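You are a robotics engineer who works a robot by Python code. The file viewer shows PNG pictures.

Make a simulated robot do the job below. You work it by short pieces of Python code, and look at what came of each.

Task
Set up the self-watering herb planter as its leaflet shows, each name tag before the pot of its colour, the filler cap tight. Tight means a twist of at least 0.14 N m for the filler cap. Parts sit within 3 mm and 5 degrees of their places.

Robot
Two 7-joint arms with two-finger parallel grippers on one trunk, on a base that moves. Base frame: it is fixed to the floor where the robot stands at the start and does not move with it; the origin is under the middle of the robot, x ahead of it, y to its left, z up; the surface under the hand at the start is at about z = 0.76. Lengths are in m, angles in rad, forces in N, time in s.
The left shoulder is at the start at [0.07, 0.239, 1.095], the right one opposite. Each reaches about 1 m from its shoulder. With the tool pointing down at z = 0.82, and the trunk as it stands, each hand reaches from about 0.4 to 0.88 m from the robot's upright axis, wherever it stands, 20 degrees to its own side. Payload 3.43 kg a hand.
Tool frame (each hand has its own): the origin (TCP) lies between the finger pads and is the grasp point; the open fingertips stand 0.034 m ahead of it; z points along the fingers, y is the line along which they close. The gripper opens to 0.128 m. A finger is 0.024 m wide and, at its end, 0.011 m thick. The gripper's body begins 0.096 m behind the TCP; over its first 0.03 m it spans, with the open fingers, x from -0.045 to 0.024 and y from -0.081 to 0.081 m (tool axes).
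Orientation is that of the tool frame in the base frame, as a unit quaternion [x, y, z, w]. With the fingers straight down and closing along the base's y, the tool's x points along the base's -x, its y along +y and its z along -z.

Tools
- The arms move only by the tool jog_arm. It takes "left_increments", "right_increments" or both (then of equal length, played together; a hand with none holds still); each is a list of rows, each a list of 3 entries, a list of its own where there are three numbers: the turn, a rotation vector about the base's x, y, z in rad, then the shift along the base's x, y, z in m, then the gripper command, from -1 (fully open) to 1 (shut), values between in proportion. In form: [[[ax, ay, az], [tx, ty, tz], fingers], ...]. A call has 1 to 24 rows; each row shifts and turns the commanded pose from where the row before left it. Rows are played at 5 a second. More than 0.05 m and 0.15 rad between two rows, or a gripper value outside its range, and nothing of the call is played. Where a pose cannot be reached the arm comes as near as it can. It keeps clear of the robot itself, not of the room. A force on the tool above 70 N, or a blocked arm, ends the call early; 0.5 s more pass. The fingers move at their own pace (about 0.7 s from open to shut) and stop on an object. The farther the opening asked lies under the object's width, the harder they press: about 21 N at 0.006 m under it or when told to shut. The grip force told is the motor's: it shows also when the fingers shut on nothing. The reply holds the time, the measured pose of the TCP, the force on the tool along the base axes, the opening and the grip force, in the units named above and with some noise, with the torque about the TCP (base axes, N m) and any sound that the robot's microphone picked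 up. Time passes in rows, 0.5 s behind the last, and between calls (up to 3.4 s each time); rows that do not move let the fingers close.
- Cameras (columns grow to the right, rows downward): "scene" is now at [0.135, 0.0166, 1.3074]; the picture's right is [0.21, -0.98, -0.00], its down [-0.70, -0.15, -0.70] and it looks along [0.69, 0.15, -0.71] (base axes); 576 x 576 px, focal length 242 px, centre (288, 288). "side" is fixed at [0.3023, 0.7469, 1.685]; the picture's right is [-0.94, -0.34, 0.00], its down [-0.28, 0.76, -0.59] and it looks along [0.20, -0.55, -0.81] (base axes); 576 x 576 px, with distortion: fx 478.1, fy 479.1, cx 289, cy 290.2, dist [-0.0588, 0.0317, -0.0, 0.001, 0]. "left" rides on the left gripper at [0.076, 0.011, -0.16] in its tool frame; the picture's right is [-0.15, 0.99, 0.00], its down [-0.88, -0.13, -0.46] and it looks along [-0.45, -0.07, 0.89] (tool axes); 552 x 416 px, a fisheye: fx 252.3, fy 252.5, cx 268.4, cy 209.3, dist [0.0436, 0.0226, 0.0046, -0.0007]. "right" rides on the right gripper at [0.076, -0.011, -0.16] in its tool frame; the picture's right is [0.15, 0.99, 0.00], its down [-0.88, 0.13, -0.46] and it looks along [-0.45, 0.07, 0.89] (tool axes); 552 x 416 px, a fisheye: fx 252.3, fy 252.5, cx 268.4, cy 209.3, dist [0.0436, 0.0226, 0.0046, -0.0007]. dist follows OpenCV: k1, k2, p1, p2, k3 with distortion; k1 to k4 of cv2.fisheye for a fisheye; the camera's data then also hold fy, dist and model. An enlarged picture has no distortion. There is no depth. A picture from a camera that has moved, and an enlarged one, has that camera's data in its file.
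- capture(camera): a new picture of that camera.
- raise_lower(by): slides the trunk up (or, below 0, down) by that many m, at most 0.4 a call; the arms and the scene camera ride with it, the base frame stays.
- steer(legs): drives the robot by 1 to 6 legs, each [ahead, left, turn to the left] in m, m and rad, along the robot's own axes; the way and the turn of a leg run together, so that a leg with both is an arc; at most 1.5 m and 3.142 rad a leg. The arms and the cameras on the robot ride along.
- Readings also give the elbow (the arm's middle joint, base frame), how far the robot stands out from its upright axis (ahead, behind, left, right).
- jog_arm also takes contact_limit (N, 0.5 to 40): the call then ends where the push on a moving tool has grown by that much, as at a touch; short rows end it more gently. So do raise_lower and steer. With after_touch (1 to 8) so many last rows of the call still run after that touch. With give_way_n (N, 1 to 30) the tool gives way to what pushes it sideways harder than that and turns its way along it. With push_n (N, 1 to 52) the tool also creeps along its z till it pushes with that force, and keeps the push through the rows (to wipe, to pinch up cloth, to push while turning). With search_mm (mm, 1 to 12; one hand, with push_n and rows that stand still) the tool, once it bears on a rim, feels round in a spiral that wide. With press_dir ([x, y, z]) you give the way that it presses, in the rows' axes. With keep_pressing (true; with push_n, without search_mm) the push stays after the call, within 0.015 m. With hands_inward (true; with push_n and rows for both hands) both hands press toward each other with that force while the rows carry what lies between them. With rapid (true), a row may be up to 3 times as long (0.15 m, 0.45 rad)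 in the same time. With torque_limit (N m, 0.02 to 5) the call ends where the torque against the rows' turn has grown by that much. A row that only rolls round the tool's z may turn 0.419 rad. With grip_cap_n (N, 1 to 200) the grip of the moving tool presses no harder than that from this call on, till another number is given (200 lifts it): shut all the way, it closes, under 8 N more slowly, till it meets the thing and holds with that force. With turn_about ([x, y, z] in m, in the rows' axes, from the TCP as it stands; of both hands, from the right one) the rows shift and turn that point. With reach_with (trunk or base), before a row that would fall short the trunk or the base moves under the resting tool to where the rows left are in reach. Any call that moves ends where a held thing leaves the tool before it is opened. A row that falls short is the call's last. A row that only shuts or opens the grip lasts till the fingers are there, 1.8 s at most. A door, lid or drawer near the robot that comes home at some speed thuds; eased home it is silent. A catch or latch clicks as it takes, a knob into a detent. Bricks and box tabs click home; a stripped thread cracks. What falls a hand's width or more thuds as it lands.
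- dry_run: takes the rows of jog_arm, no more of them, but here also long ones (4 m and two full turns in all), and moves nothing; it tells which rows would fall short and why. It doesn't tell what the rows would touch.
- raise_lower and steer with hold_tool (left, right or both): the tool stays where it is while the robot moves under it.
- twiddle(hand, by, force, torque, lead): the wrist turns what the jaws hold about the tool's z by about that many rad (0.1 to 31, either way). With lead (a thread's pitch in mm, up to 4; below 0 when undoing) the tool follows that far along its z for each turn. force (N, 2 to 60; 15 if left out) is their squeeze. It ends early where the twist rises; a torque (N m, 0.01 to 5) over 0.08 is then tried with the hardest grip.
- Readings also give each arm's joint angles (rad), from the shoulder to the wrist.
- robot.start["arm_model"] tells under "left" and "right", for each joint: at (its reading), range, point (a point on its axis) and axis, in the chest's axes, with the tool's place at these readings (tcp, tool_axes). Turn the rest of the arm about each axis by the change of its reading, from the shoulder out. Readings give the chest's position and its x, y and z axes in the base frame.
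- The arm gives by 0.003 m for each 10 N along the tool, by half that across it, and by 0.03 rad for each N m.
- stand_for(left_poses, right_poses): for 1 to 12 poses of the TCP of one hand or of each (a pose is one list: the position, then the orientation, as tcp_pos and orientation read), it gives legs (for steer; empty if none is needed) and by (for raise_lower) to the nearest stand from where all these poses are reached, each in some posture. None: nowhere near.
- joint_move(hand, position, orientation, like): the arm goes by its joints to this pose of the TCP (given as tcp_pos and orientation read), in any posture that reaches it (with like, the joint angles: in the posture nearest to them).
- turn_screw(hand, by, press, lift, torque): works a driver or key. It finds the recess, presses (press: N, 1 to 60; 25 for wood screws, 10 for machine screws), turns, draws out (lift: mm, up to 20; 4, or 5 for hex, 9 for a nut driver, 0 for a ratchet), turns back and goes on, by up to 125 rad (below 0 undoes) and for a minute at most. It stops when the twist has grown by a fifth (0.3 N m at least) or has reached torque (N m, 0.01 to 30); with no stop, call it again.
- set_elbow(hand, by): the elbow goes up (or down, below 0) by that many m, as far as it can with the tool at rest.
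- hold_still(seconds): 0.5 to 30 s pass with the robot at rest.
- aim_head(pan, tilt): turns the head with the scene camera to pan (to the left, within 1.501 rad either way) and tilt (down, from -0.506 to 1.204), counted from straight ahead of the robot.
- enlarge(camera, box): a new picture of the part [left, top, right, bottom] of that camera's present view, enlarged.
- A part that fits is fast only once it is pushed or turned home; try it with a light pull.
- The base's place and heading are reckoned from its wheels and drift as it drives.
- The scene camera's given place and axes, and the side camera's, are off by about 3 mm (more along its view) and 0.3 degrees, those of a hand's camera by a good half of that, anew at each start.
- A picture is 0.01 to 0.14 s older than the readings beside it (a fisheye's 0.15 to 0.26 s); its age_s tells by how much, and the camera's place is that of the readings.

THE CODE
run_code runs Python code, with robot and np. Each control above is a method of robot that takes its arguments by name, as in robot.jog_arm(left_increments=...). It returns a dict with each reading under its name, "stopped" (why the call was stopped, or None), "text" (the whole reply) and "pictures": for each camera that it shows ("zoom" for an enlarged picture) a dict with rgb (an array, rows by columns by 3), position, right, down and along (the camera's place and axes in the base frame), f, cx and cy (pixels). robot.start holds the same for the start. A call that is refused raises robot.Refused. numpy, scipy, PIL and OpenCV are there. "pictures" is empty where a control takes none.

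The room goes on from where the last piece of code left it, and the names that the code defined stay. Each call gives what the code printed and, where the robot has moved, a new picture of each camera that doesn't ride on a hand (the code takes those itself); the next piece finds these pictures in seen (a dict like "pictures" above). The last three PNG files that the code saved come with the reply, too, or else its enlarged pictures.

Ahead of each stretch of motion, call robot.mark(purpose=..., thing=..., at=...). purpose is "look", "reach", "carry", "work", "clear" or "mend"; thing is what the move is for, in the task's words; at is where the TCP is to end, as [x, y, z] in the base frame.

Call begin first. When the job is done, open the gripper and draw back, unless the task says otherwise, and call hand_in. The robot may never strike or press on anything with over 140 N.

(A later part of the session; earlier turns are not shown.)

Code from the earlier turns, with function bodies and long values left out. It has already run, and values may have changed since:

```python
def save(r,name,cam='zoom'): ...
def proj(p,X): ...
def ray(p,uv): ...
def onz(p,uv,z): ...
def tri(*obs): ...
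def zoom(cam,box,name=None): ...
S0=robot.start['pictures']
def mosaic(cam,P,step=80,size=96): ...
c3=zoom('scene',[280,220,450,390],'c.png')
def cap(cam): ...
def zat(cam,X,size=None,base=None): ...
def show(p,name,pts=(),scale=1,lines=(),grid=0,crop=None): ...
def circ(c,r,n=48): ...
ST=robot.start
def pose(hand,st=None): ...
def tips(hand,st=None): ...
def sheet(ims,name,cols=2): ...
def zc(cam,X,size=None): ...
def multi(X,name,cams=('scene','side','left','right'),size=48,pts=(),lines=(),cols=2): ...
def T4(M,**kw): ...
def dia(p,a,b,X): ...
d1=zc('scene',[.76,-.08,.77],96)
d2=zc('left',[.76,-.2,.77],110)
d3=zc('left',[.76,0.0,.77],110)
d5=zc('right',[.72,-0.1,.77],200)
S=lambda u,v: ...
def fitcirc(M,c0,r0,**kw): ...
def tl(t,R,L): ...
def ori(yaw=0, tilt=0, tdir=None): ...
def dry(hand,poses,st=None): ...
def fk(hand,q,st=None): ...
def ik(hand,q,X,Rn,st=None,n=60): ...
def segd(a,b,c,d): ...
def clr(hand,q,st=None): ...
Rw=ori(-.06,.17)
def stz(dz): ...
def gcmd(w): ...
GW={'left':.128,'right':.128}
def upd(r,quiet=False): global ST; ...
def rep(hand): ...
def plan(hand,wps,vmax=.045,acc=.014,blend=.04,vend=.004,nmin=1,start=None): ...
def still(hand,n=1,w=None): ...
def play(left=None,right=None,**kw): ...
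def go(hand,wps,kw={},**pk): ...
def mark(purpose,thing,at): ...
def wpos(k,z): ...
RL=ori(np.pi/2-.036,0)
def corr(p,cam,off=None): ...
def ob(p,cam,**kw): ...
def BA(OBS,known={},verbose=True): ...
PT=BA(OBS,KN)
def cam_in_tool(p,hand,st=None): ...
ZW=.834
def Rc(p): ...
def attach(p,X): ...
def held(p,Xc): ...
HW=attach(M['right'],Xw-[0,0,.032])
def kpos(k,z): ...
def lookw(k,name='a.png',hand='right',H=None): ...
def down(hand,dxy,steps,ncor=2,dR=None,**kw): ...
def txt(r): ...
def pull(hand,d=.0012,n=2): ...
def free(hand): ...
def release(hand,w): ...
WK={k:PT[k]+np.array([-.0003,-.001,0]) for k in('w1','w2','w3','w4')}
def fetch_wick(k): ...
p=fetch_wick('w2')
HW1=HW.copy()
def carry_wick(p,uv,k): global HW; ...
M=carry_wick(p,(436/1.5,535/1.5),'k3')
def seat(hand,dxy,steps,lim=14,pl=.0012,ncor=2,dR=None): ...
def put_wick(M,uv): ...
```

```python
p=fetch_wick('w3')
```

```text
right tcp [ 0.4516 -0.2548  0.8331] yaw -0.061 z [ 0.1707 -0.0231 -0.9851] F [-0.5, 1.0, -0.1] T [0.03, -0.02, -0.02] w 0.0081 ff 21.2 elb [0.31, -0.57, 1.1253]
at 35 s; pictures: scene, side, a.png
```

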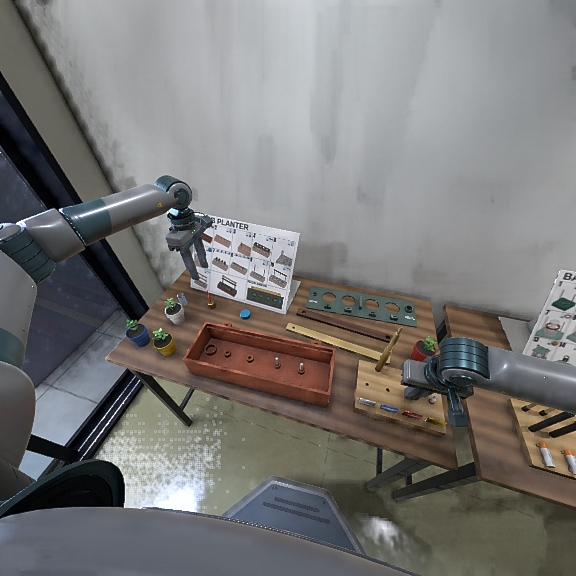

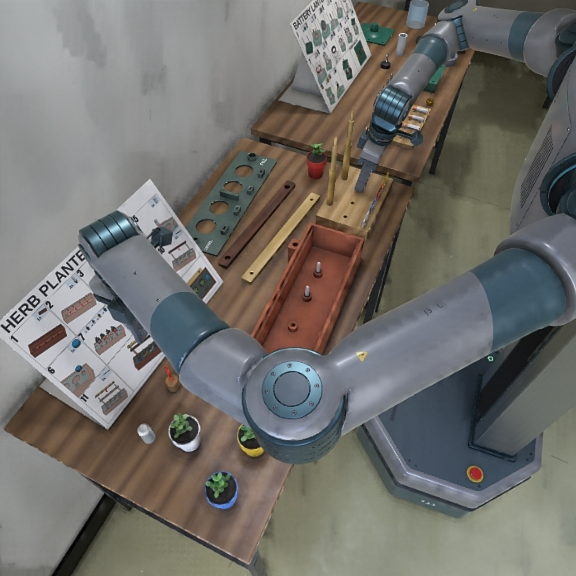

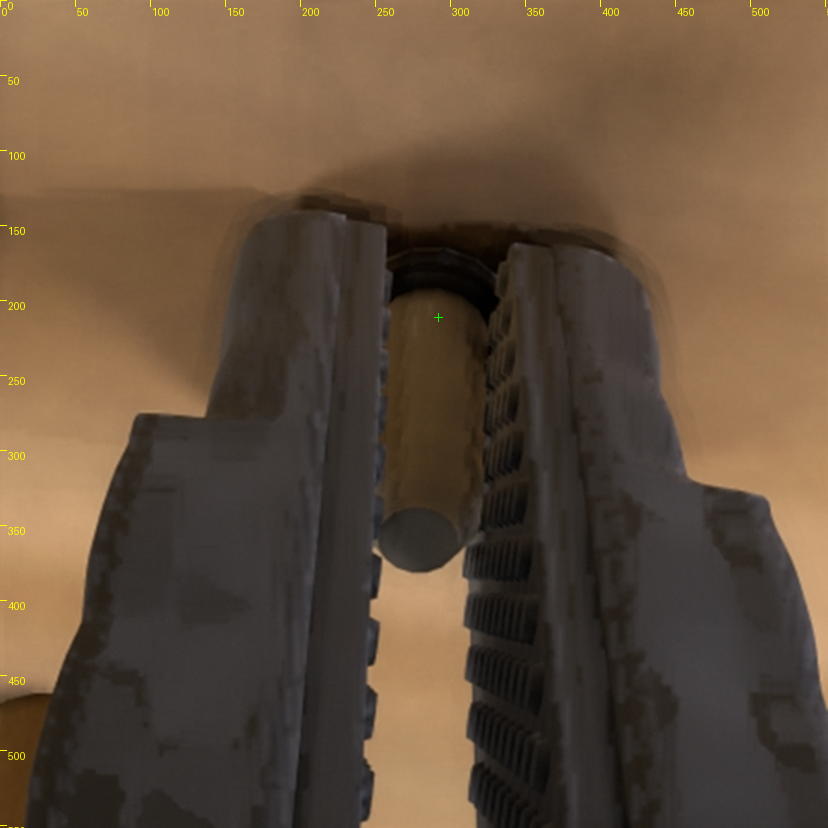

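```python
def carry_wick(p,uv,k):
    global HW
    Xw=onz(p,uv,.8255); HW=attach(p,Xw+[-.0005,.0005,-.032]); HW[0]=.0005; t,R=pose('right'); print('HW',HW)
    tgt=PT[k][:2]+[-.0055,-.0003]
    mark('carry','wick',np.r_[tgt,.824])
    go('right',[(t+[0,0,.085],None,None),(np.r_[tgt,.92],Rw,None),(np.r_[tgt,.857],None,None)],blend=[.04,.04])
    return lookw(k)
M=carry_wick(p,(418/1.5,539/1.5),'k2')
```

```text
HW [ 0.0005 -0.0251  0.2149]
right tcp [0.481  0.2089 0.8577] yaw -0.064 z [ 0.1712 -0.0055 -0.9852] F [-1.1, 0.3, -0.2] T [-0.01, 0.02, 0.0] w 0.0081 ff 20.7 elb [0.4538, -0.1316, 1.1]
held [0.4855 0.2094 0.817 ] target [0.4843 0.2106 0.7822]
at 39 s; pictures: scene, side, a.png
```

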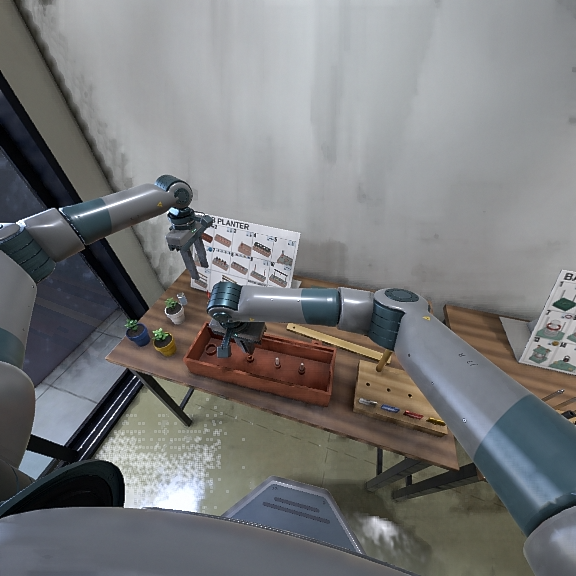

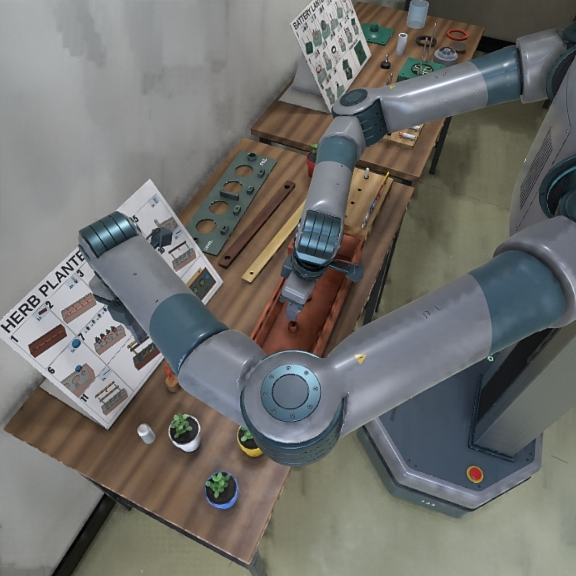

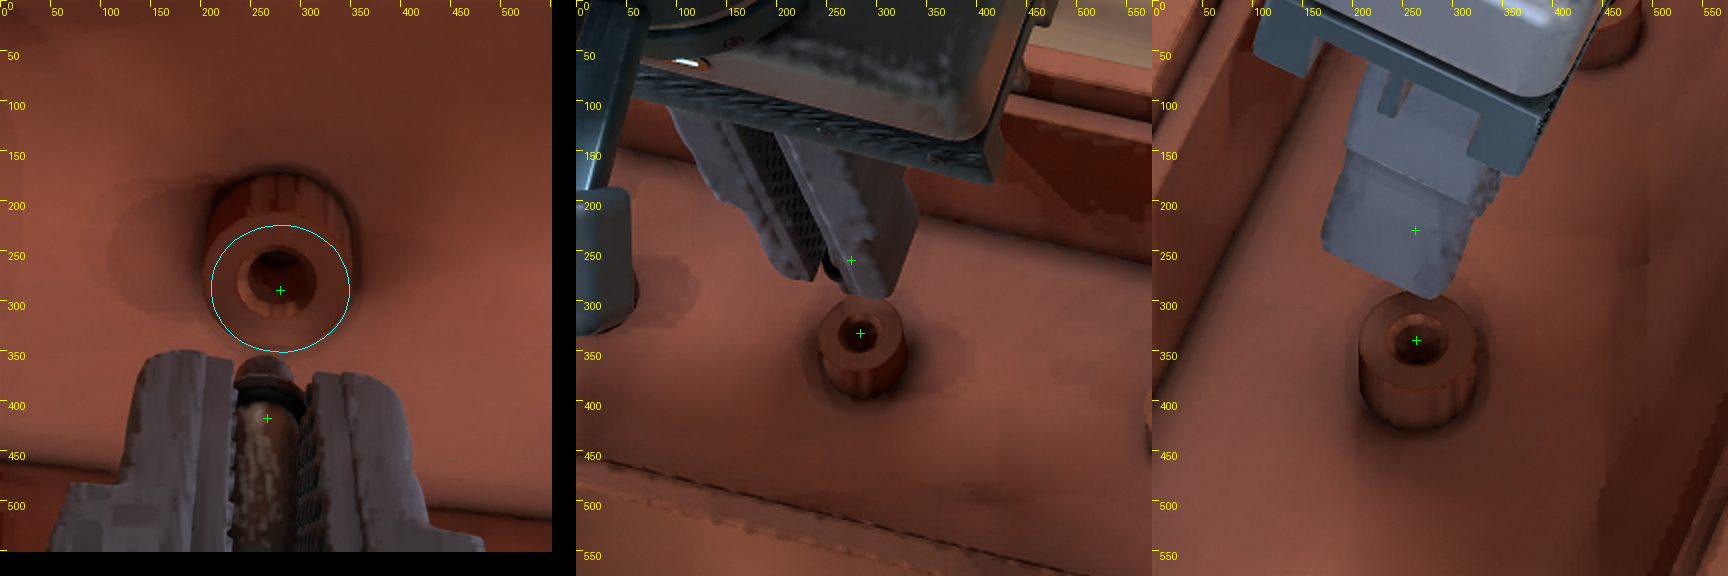

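```python
def put_wick(M,uv):
    Xs=onz(M['right'],uv,.783); d=Xs-held(M['right'],HW)+[.0003,.0004,0]; print('d',d)
    r=seat('right',d[:2],[.006]*3+[.004]*2+[.002]*7)
    if 'heard' in r:
        mark('work','wick',pose('right')[0]); pull('right',max(0,ST['right_force'][2])/2800+.0012,1)
        return ST['right_force'][2]<-1.5
def fetch_wick(k):
    mark('clear','wick',pose('right')[0]+[0,0,.05]); release('right',.026)
    t,R=pose('right'); mark('reach','wick',wpos(k,ZW))
    rows=plan('right',[(np.r_[t[:2],.915],None,.03),(wpos(k,.915),Rw,None),(wpos(k,ZW),Rw,.026)],blend=[.035,.04])
    r=play(right=rows+still('right',1,0)); rep('right')
    p=zc('right',WK[k]-[0,0,.015],80); show(p,'a.png',grid=50,pts=[held(p,HW)],scale=1.5); return p
ok=put_wick(M,(277,282))
if ok: p=fetch_wick('w4')
```

```text
d [-0.0025  0.001  -0.034 ]
right tcp [0.4782 0.211  0.8232] yaw -0.066 z [ 0.1772 -0.0039 -0.9842] F [1.9, -0.2, 11.2] T [0.01, -0.07, 0.0] w 0.0081 ff 21.0 elb [0.4481, -0.1279, 1.0815]
heard: snap
right tcp [0.4783 0.211  0.8232] yaw -0.066 z [ 0.1752 -0.0038 -0.9845] F [3.0, 0.0, 0.0] T [0.0, -0.12, 0.02] w 0.0081 ff 21.1 elb [0.4481, -0.1279, 1.0815]
left_mean force: [0.06, 0.05, 0.2] | right_mean force: [1.76, 0.56, 3.43]
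at 43 s; pictures: scene, side
```

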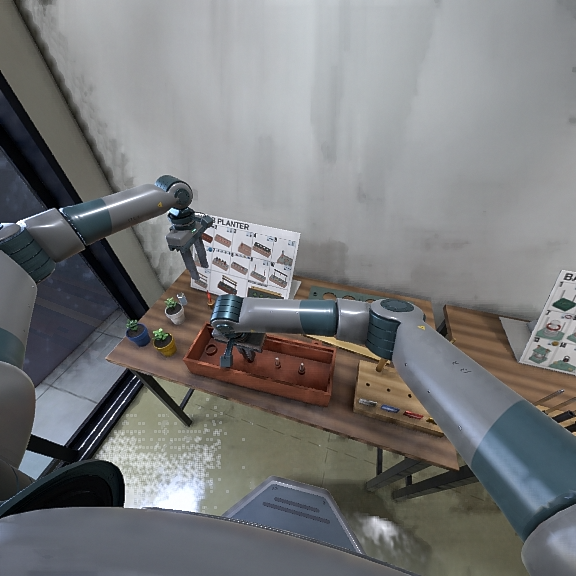

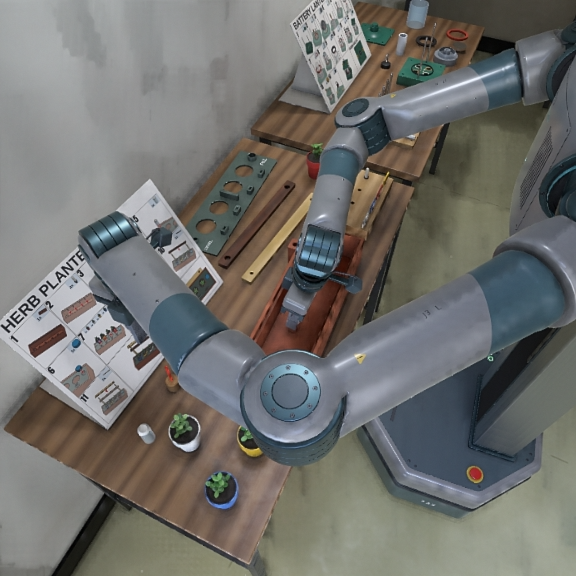

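```python
pull('right',.0013,1)
if ST['right_force'][2]<-1.5: p=fetch_wick('w4')
```

```text
right tcp [0.4784 0.2111 0.8232] yaw -0.066 z [ 0.1712 -0.0057 -0.9852] F [2.6, 0.0, -1.6] T [-0.01, -0.08, -0.05] w 0.0081 ff 21.2 elb [0.4481, -0.1279, 1.0815]
left_mean force: [0.24, 0.04, 0.12] | right_mean force: [2.13, 0.61, -0.74]
right tcp [ 0.4482 -0.3128  0.8331] yaw -0.060 z [ 0.1652 -0.011  -0.9862] F [0.3, -0.3, 1.4] T [0.0, -0.02, -0.04] w 0.0081 ff 20.9 elb [0.2658, -0.6074, 1.1498]
at 49 s; pictures: scene, side, a.png
```

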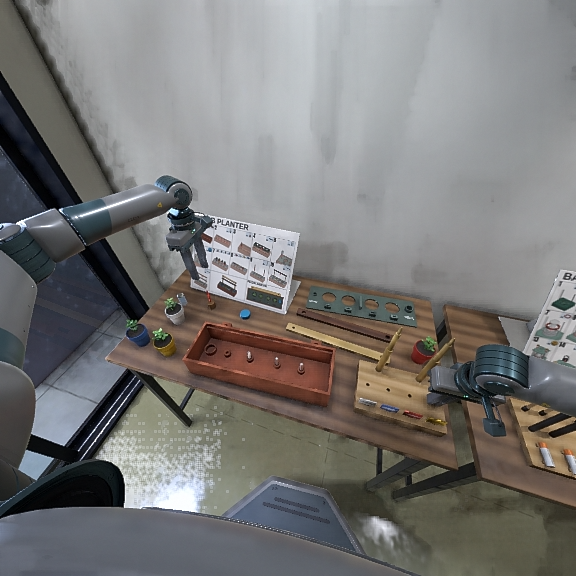

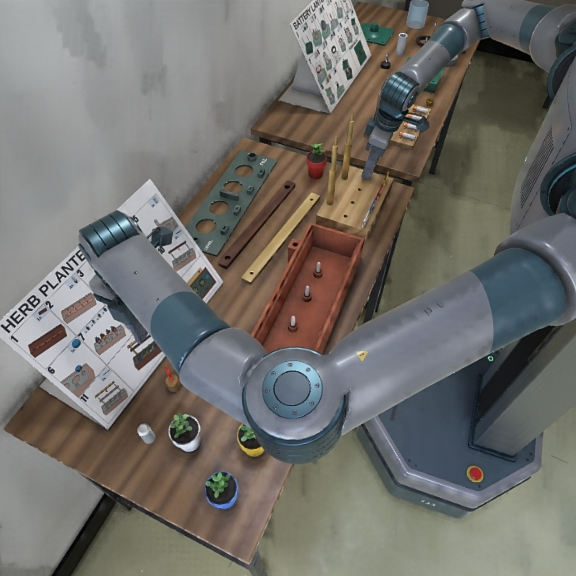

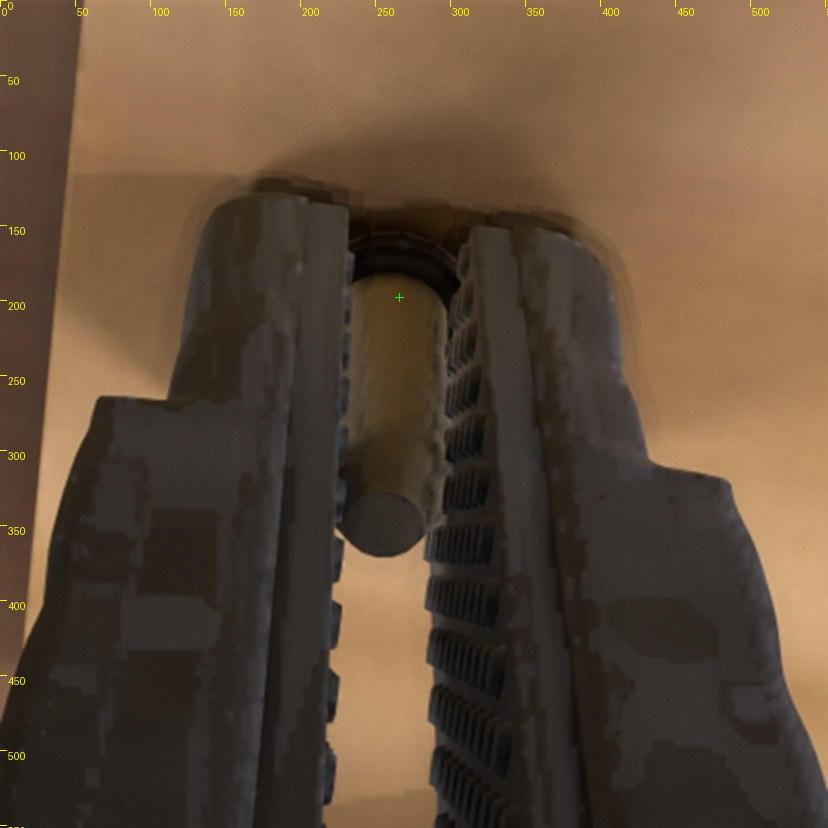

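```python
print(dry('right',[([.448,-.31,.92],Rw),([.4815,.2863,.92],Rw),([.4815,.2863,.82],Rw)]))
M=carry_wick(p,(384/1.5,524/1.5),'k1')
```

```text
every row is in reach
HW [ 0.0005 -0.0248  0.2136]
right tcp [0.483  0.2859 0.8567] yaw -0.052 z [ 0.1713 -0.0045 -0.9852] F [-0.9, 0.4, 0.2] T [0.01, -0.04, 0.0] w 0.0081 ff 20.9 elb [0.4274, -0.0518, 1.1167]
held [0.4857 0.285  0.8176] target [0.487  0.2866 0.7823]
at 53 s; pictures: scene, side, a.png
```

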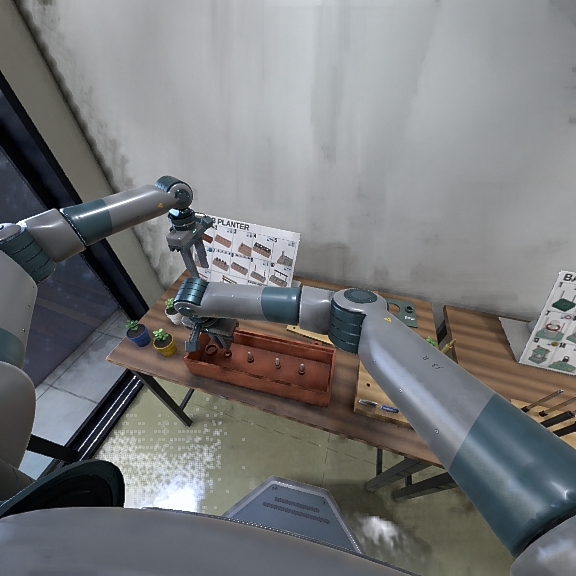

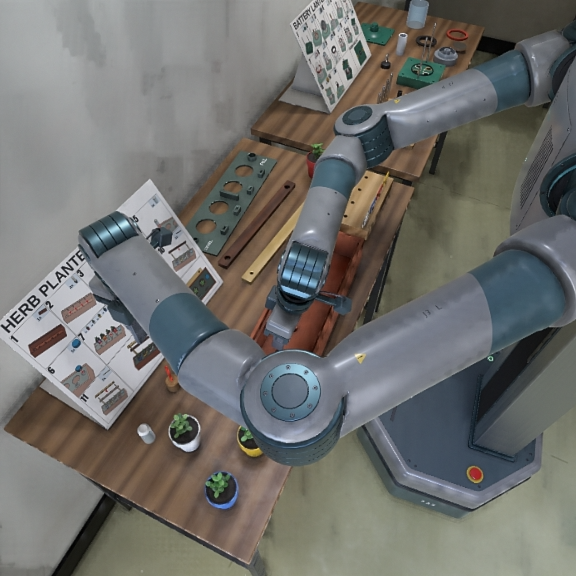

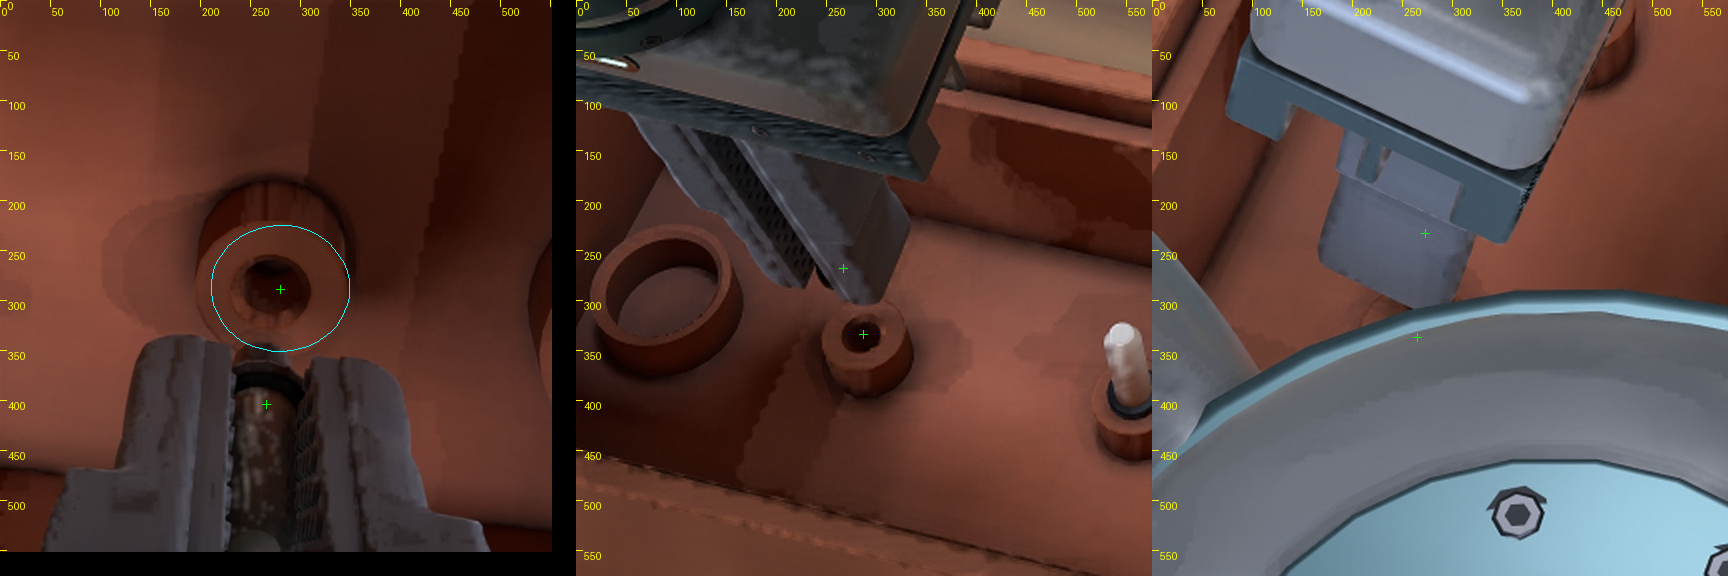

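```python
def put_wick(M,uv):
    Xs=onz(M['right'],uv,.783); d=Xs-held(M['right'],HW)+[.0003,.0004,0]; print('d',d)
    r=seat('right',d[:2],[.006]*3+[.004]*2+[.002]*9,lim=12)
    if 'heard' in r:
        mark('work','wick',pose('right')[0]); pull('right',max(0,ST['right_force'][2])/2200+.0015,1)
        return ST['right_force'][2]<-1.5
ok=put_wick(M,(271,291))
ds=zc('side',[.79,-.13,.77],140); dc=zc('scene',[.79,-.13,.77],130)
show(ds,'a.png',grid=50,scale=2); show(dc,'b.png',grid=50,scale=2)
```

```text
d [ 0.0016  0.0007 -0.0346]
STOPPED: stopped in row 13 (right hand): the force on the tool changed by as much as was asked; the commanded pose now lies on the row's line, as far along as the tool got
right tcp [0.4821 0.2873 0.8238] yaw -0.052 z [ 0.1652 -0.0103 -0.9862] F [-2.8, -2.7, 1.1] T [-0.06, 0.09, -0.01] w 0.0081 ff 21.3 elb [0.4214, -0.0473, 1.1019]
heard: snap | stopped in row 13 (right hand): the force on the tool changed by as much as was asked; the commanded pose now lies on the row's line, as far along as the tool got
right tcp [0.4823 0.2872 0.824 ] yaw -0.051 z [ 0.1613 -0.012  -0.9868] F [-3.9, -2.1, -3.0] T [-0.07, 0.18, -0.01] w 0.0081 ff 21.4 elb [0.4214, -0.0473, 1.1019]
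left_mean force: [0.3, -0.4, -0.11] | right_mean force: [-4.07, -1.98, -1.94]
at 57 s; pictures: scene, side, a.png, b.png
```

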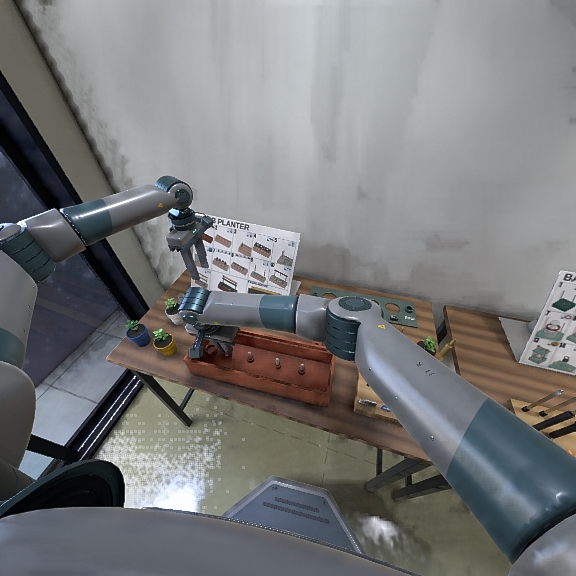

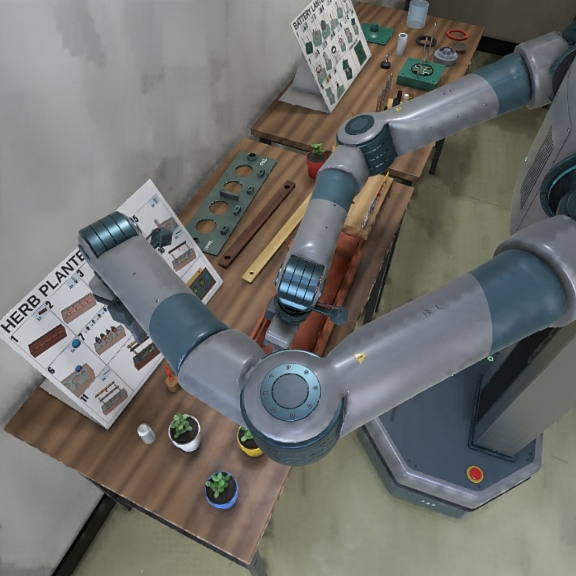

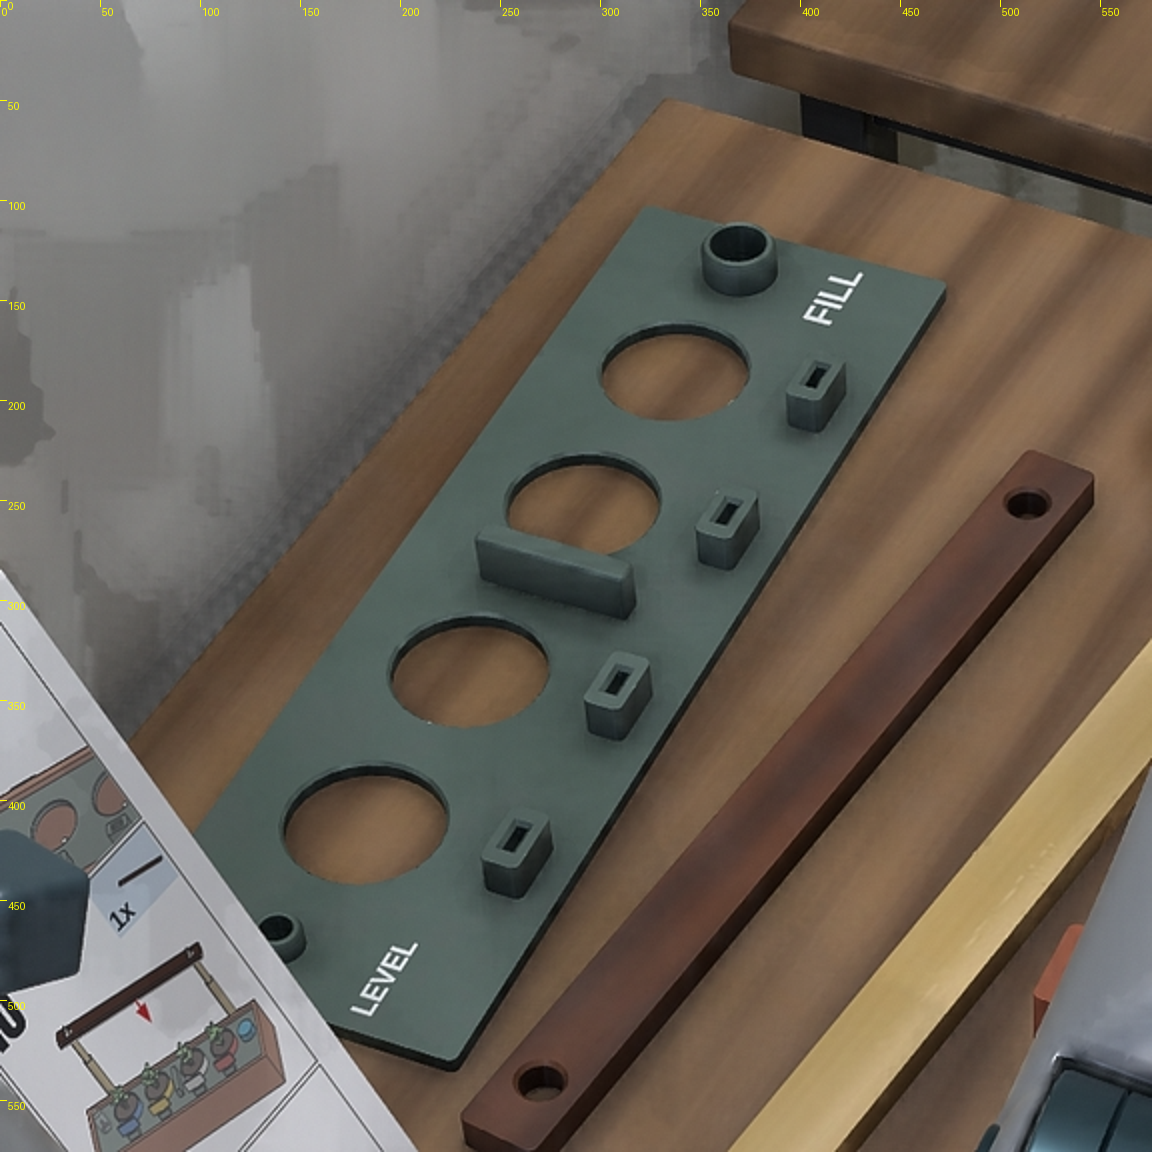

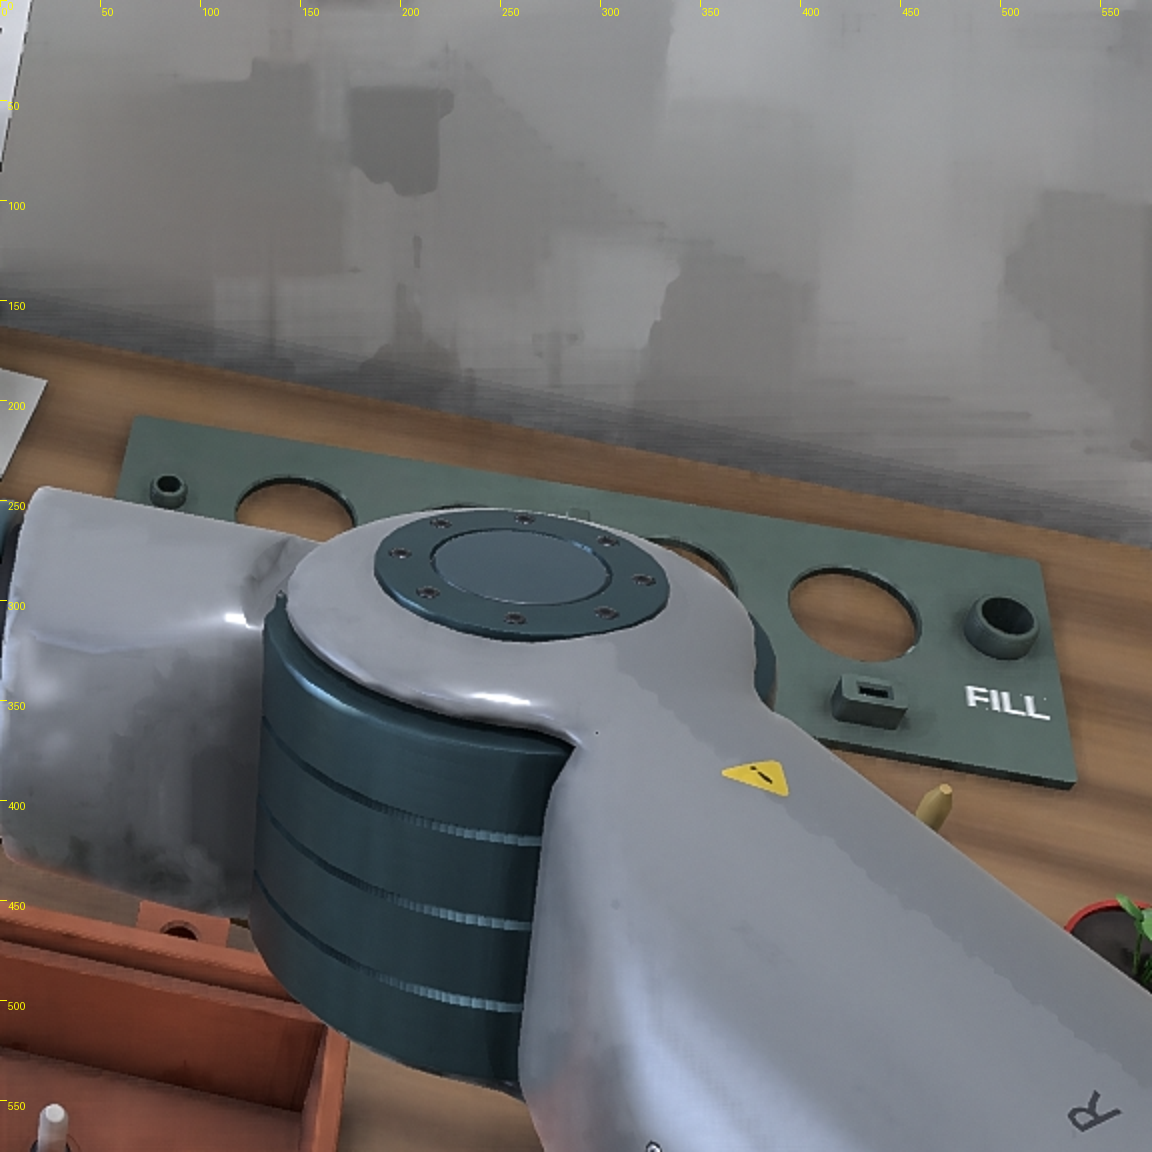

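```python
def recorr(p,cam):
    if 'raw' in p: return corr(p,cam)
    return corr(dict(p,**{k:S0[cam][k] for k in('position','right','down','along')}),cam)
d1=recorr(d1,'scene'); H=lambda u,v:(u/2,v/2)
DK={}
for n,o in dict(FR=[(ds,H(947,284)),(dc,H(1077,782))],BR=[(ds,H(645,204)),(dc,H(1040,561))],FL=[(ds,H(457,1063)),(d1,S(3,432))],BL=[(dc,H(133,416)),(d1,S(55,239)),(recorr(d3,'left'),(1043-576,393))],
  neck=[(ds,H(738,243)),(dc,H(1004,617))],boss=[(ds,H(277,928)),(dc,H(169,484)),(d1,S(94,303))],h1=[(ds,H(365,823)),(d1,S(242,344))],h2=[(ds,H(468,669)),(d1,S(441,371))],h3=[(ds,H(582,504)),(d1,S(680,405))],h4=[(ds,H(675,370)),(dc,H(855,613))],
  s1=[(ds,H(518,838)),(d1,S(231,405))],s2=[(ds,H(618,681)),(d1,S(443,437))],s3=[(ds,H(728,513)),(d1,S(696,475))],s4=[(ds,H(817,377)),(dc,H(875,690))],
  hf=[(ds,H(628,568)),(d1,S(571,414))],hb=[(ds,H(481,532)),(d1,S(570,322))]).items():
    X,e=tri(*o); DK[n]=X; print(n,X,e)
print('neck d',dia(ds,H(701,262),H(778,266),DK['neck']),'boss d',dia(d1,S(72,316),S(116,318),DK['boss']),dia(d1,S(80,303),S(108,303),DK['boss']),'hole d',dia(ds,H(387,672),H(550,666),DK['h2']),'handle t',dia(d1,S(558,414),S(585,416),DK['hf']))
print('dark',tri((ds,H(1027,504)),(recorr(d2,'left'),(201,119)),(recorr(d5,'right'),(710-576,755-576))),tri((ds,H(540,1081)),(corr(c3,'scene'),(87,204)),(recorr(d3,'left'),(988-576,150))), dia(ds,H(513,1081),H(568,1081),np.array([.705,.076,.772])),dia(ds,H(519,1081),H(562,1081),np.array([.705,.076,.772])))
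```

```text
FR [ 0.7281 -0.3293  0.7654] [0.0007 0.0007]
BR [ 0.8502 -0.3335  0.7652] [0.0005 0.0005]
FL [0.7368 0.0729 0.7661] [0.0006 0.0006]
BL [0.8549 0.0697 0.7682] [0.0009 0.0011 0.0019]
neck [ 0.8003 -0.307   0.7795] [0.0002 0.0002]
boss [0.8099 0.0478 0.7741] [0.0005 0.0005 0.0003]
h1 [ 0.8089 -0.0106  0.7642] [0.0001 0.0001]
h2 [ 0.8073 -0.0864  0.7648] [0.0001 0.0001]
h3 [ 0.8048 -0.1744  0.7651] [0.0004 0.0004]
h4 [ 0.8026 -0.2509  0.765 ] [0.0005 0.0005]
s1 [ 0.7514 -0.0081  0.7811] [0.0006 0.0006]
s2 [ 0.7501 -0.0841  0.7808] [0.0004 0.0004]
s3 [ 0.7476 -0.1717  0.7809] [0.0004 0.0004]
s4 [ 0.7463 -0.2486  0.7805] [0.001 0.001]
hf [ 0.7651 -0.1282  0.7872] [0. 0.]
hb [ 0.8203 -0.1298  0.7853] [0.0006 0.0006]
neck d 0.02798730833910815 boss d 0.01705885211478008 0.01083101156990302 hole d 0.0542429957356746 handle t 0.009223629633120095
dark (array([ 0.6554, -0.2202,  0.771 ]), array([0.0014, 0.0005, 0.0009])) (array([0.7055, 0.0762, 0.7723]), array([0.0008, 0.0002, 0.0009])) 0.016680625149181123 0.013041333821871023
at 57 s; pictures: none, as the robot has not moved
```

```python
FLOAT=np.array([.6716,.4256]); HD=np.array([.7927,-.1297]); RD=ori(-.026,.17); ZD=.8035
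def dpos(z): return np.r_[HD+[-.0045,0],z]
q=ST['right_joint angles']
for X in [[.482,.287,.93],[.55,.19,.94],[.62,.1,.94],[.7,-.02,.93],dpos(.92),dpos(.85),dpos(ZD)]:
    q,e=ik('right',q,np.array(X),RD); P=fk('right',q)[0]; print(X,round(e,4),P[3],clr('right',q).round(3))
print(dry('right',[([.482,.287,.93],RD),([.62,.1,.94],RD),(dpos(.92),RD),(dpos(ZD),RD)]))
mark('clear','wick',pose('right')[0]+[0,0,.05]); release('right',.026)
t,R=pose('right')
mark('reach','float',np.r_[FLOAT,.812])
rr=plan('right',[(np.r_[t[:2],.935],None,.03),([.63,.07,.945],RD,None),(dpos(.93),RD,.036),(dpos(.85),RD,None)],blend=[.04,.1,.05],start=(free('right')[0],R))
ll=plan('left',[(np.r_[FLOAT,.90],RL,.048),(np.r_[FLOAT,.812],RL,.046)],vmax=.03)
play(left=ll,right=rr); rep('left'); rep('right')
M=multi(np.r_[FLOAT,.79],'a.png',cams=('scene','left'),size={'scene':48,'left':120},lines=tips('left'))
```

```text
[0.482, 0.287, 0.93] 0.0 [ 0.4436 -0.0501  1.1546] 0.209
[0.55, 0.19, 0.94] 0.0 [ 0.479  -0.1456  1.1606] 0.163
[0.62, 0.1, 0.94] 0.0 [ 0.4903 -0.225   1.1666] 0.163
[0.7, -0.02, 0.93] 0.0 [ 0.4851 -0.3083  1.1703] 0.165
[ 0.7882 -0.1297  0.92  ] 0.0 [ 0.4809 -0.3344  1.1762] 0.168
[ 0.7882 -0.1297  0.85  ] 0.0 [ 0.4752 -0.3197  1.1401] 0.125
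[ 0.7882 -0.1297  0.8035] 0.0 [ 0.4705 -0.304   1.1166] 0.099
every row is in reach
left tcp [0.6718 0.425  0.813 ] yaw 1.528 z [-0.0028  0.0001 -1.    ] F [-0.4, 0.2, -0.2] T [0.0, -0.01, -0.01] w 0.0461 ff 0.0 elb [0.3629, 0.5344, 1.1445]
right tcp [ 0.789  -0.1297  0.8514] yaw -0.036 z [ 0.1812 -0.0033 -0.9834] F [0.2, 0.8, 0.5] T [-0.01, -0.02, 0.0] w 0.0353 ff 0.1 elb [0.4733, -0.3305, 1.1439]
at 62 s; pictures: scene, side, a.png
```

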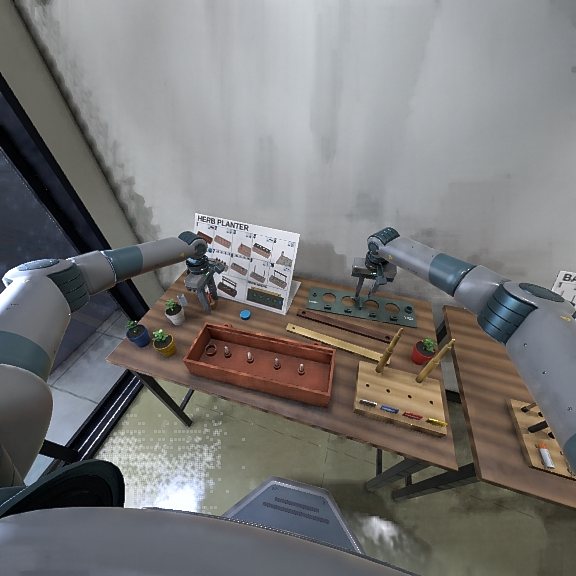

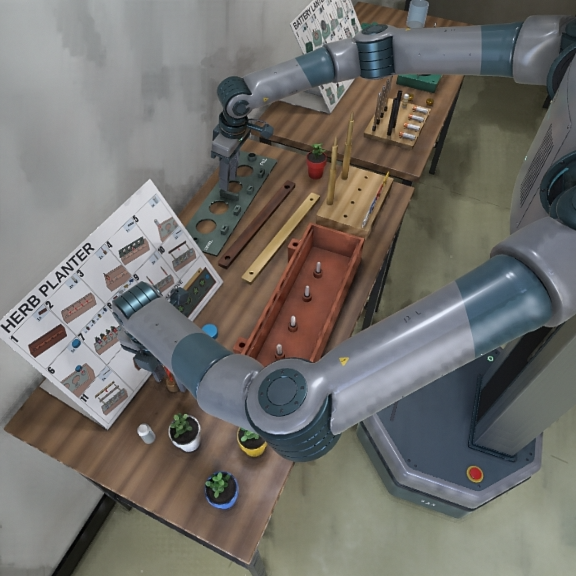

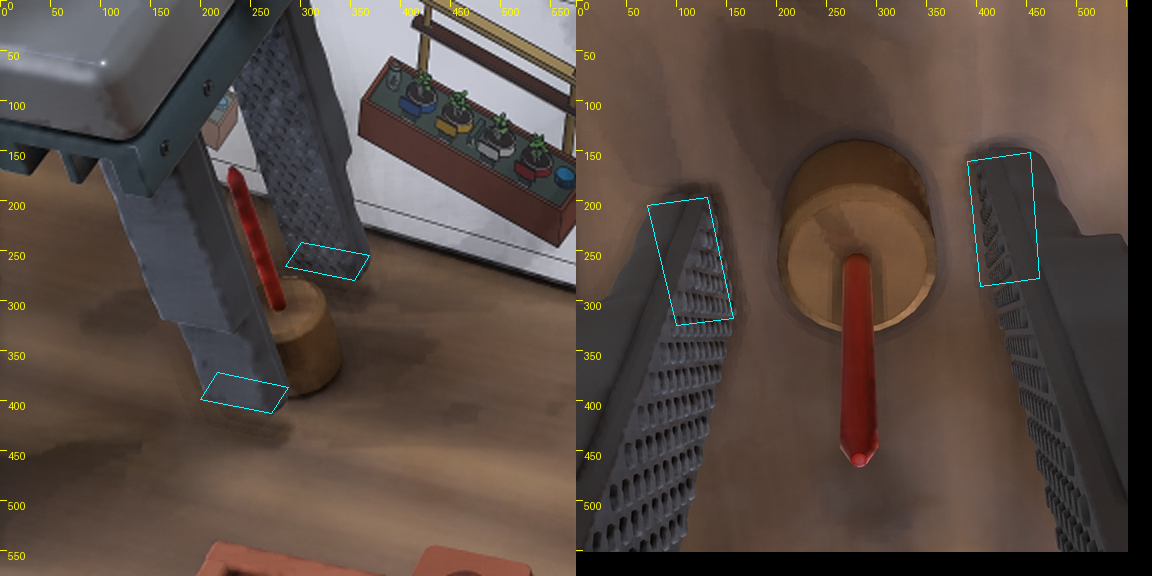

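```python
play(left=still('left',1,.022)); rep('left')
pg=zc('left',np.r_[FLOAT,.80],120)
t,R=pose('left'); RING=PT['ring'].copy()
mark('carry','float',np.r_[RING[:2],.821])
go('left',[(np.r_[t[:2],.925],None,None),(np.r_[RING[:2],.93],RL,None),(np.r_[RING[:2],.856],None,None)],blend=[.04,.035])
p=zc('left',RING,120); p2=zc('scene',RING+[0,0,.02],48)
sheet([show(pg,None,grid=50),show(p,None,grid=50,lines=[circ(RING,.019)],pts=[RING]),show(p2,None,grid=50,lines=[circ(RING,.019)])],'a.png',3)
```

```text
left tcp [0.6723 0.4251 0.8125] yaw 1.530 z [-0.0014 -0.0014 -1.    ] F [-0.6, 0.2, 0.9] T [0.03, 0.02, 0.01] w 0.0268 ff 16.0 elb [0.361, 0.5328, 1.1443]
left tcp [0.4884 0.3451 0.8553] yaw 1.540 z [ 0.0014  0.0014 -1.    ] F [-0.5, -0.6, -0.4] T [0.0, 0.0, 0.02] w 0.0268 ff 16.0 elb [0.2793, 0.6035, 1.1614]
at 66 s; pictures: scene, side, a.png
```

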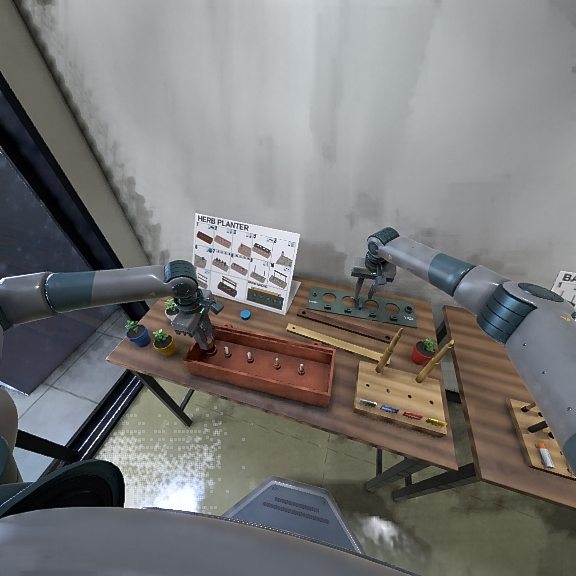

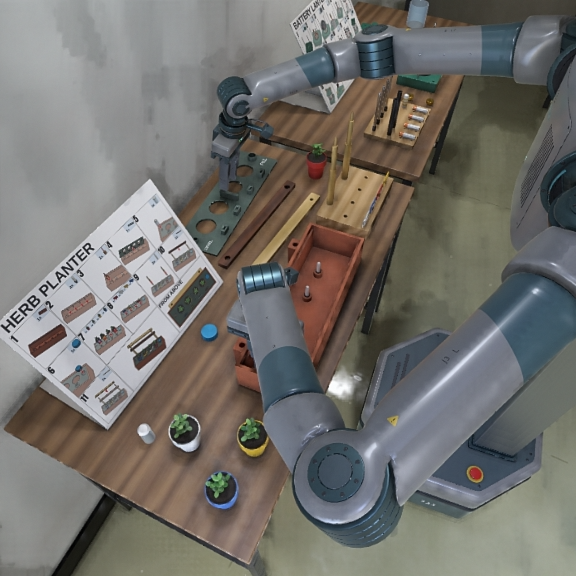

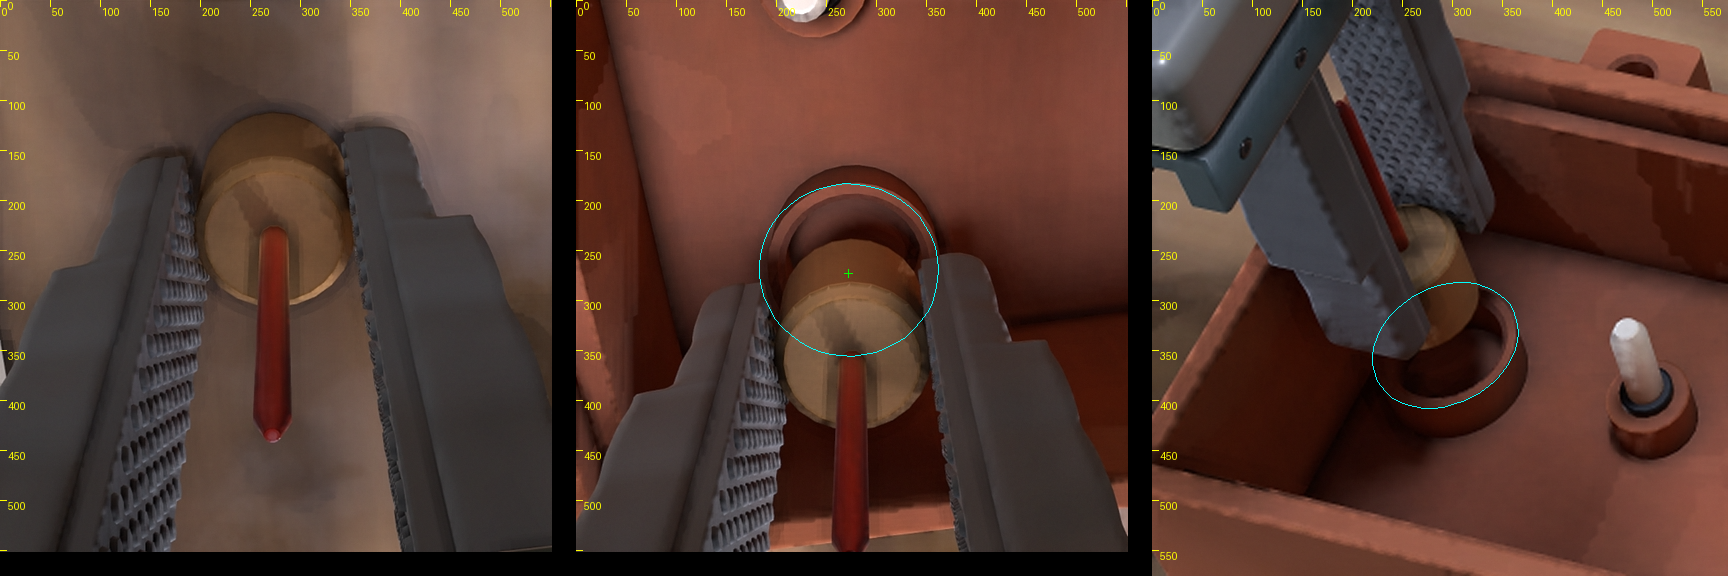

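```python
Xf=onz(pg,(274,238),.788); Xt=onz(pg,(272,434),.8503); print(Xf,Xt)
Hf=attach(pg,Xf); d=onz(p,proj(p,RING)+[2,0],RING[2])-held(p,Hf); print(d)
r=seat('left',d[:2],[.006]*2+[.005]*3+[.003]*2+[.002]*4,lim=3)
p=zc('left',RING,120); p2=zc('scene',RING+[0,0,.02],48)
sheet([show(p,None,grid=50,lines=[circ(RING,.019)],pts=[RING]),show(p2,None,grid=50,lines=[circ(RING,.019)])],'a.png',2)
```

```text
[0.6711 0.4253 0.788 ] [0.6711 0.4253 0.8503]
[ 0.0003 -0.0011 -0.0459]
STOPPED: stopped in row 6 (left hand): the force on the tool changed by as much as was asked; the commanded pose now lies on the row's line, as far along as the tool got
left tcp [0.4893 0.3422 0.8342] yaw 1.540 z [ 0.0014  0.0014 -1.    ] F [0.0, 0.8, 0.0] T [0.01, -0.01, -0.01] w 0.0268 ff 15.9 elb [0.277, 0.5972, 1.1514]
stopped in row 6 (left hand): the force on the tool changed by as much as was asked; the commanded pose now lies on the row's line, as far along as the tool got
at 68 s; pictures: scene, side, a.png
```

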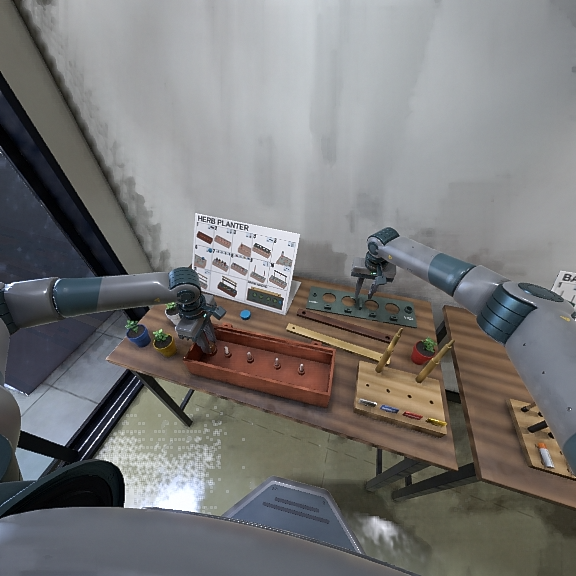

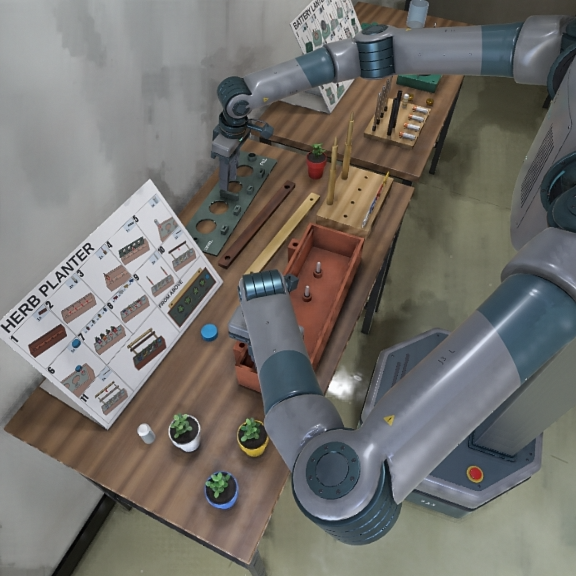

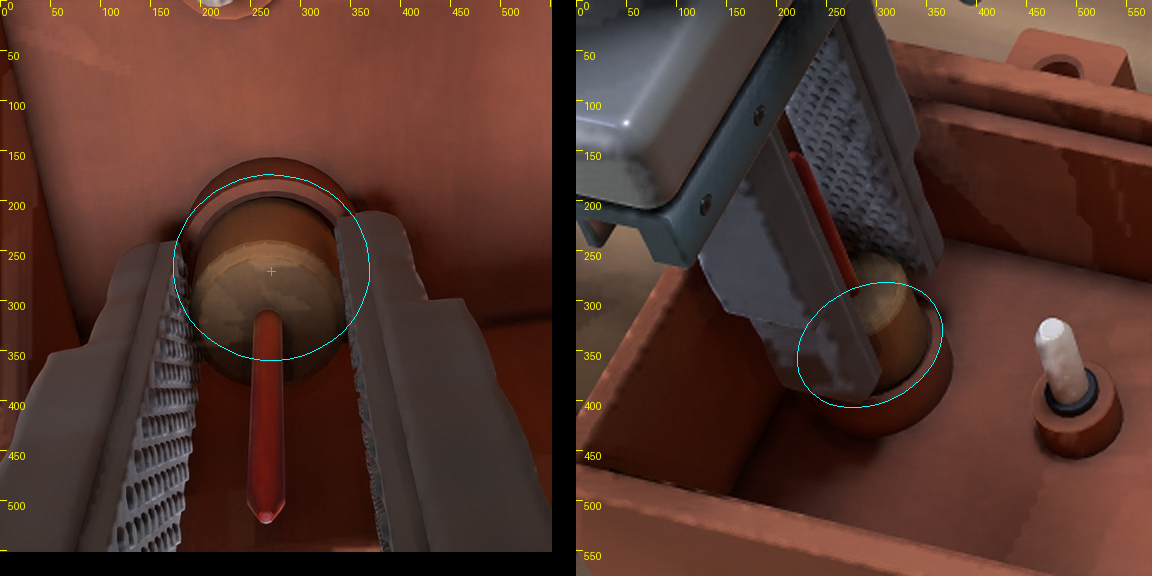

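```python
print(held(p,Hf),RING)
print(fitcirc({'scene':p},RING,.018,scene=[(270,179),(230,187),(310,187),(190,226),(340,212)]))
z=zc('left',RING+[0,-.012,0],50); show(z,'a.png',grid=50,scale=1.5,lines=[circ(RING,.018),circ(RING,.0155),circ(held(z,Hf)-[0,0,.026],.014)])
```

```text
[0.4895 0.3445 0.8092] [0.489  0.3443 0.7852]
(array([0.4747, 0.2694, 0.9883, 0.    ]), np.float64(0.0))
at 68 s; pictures: a.png
```

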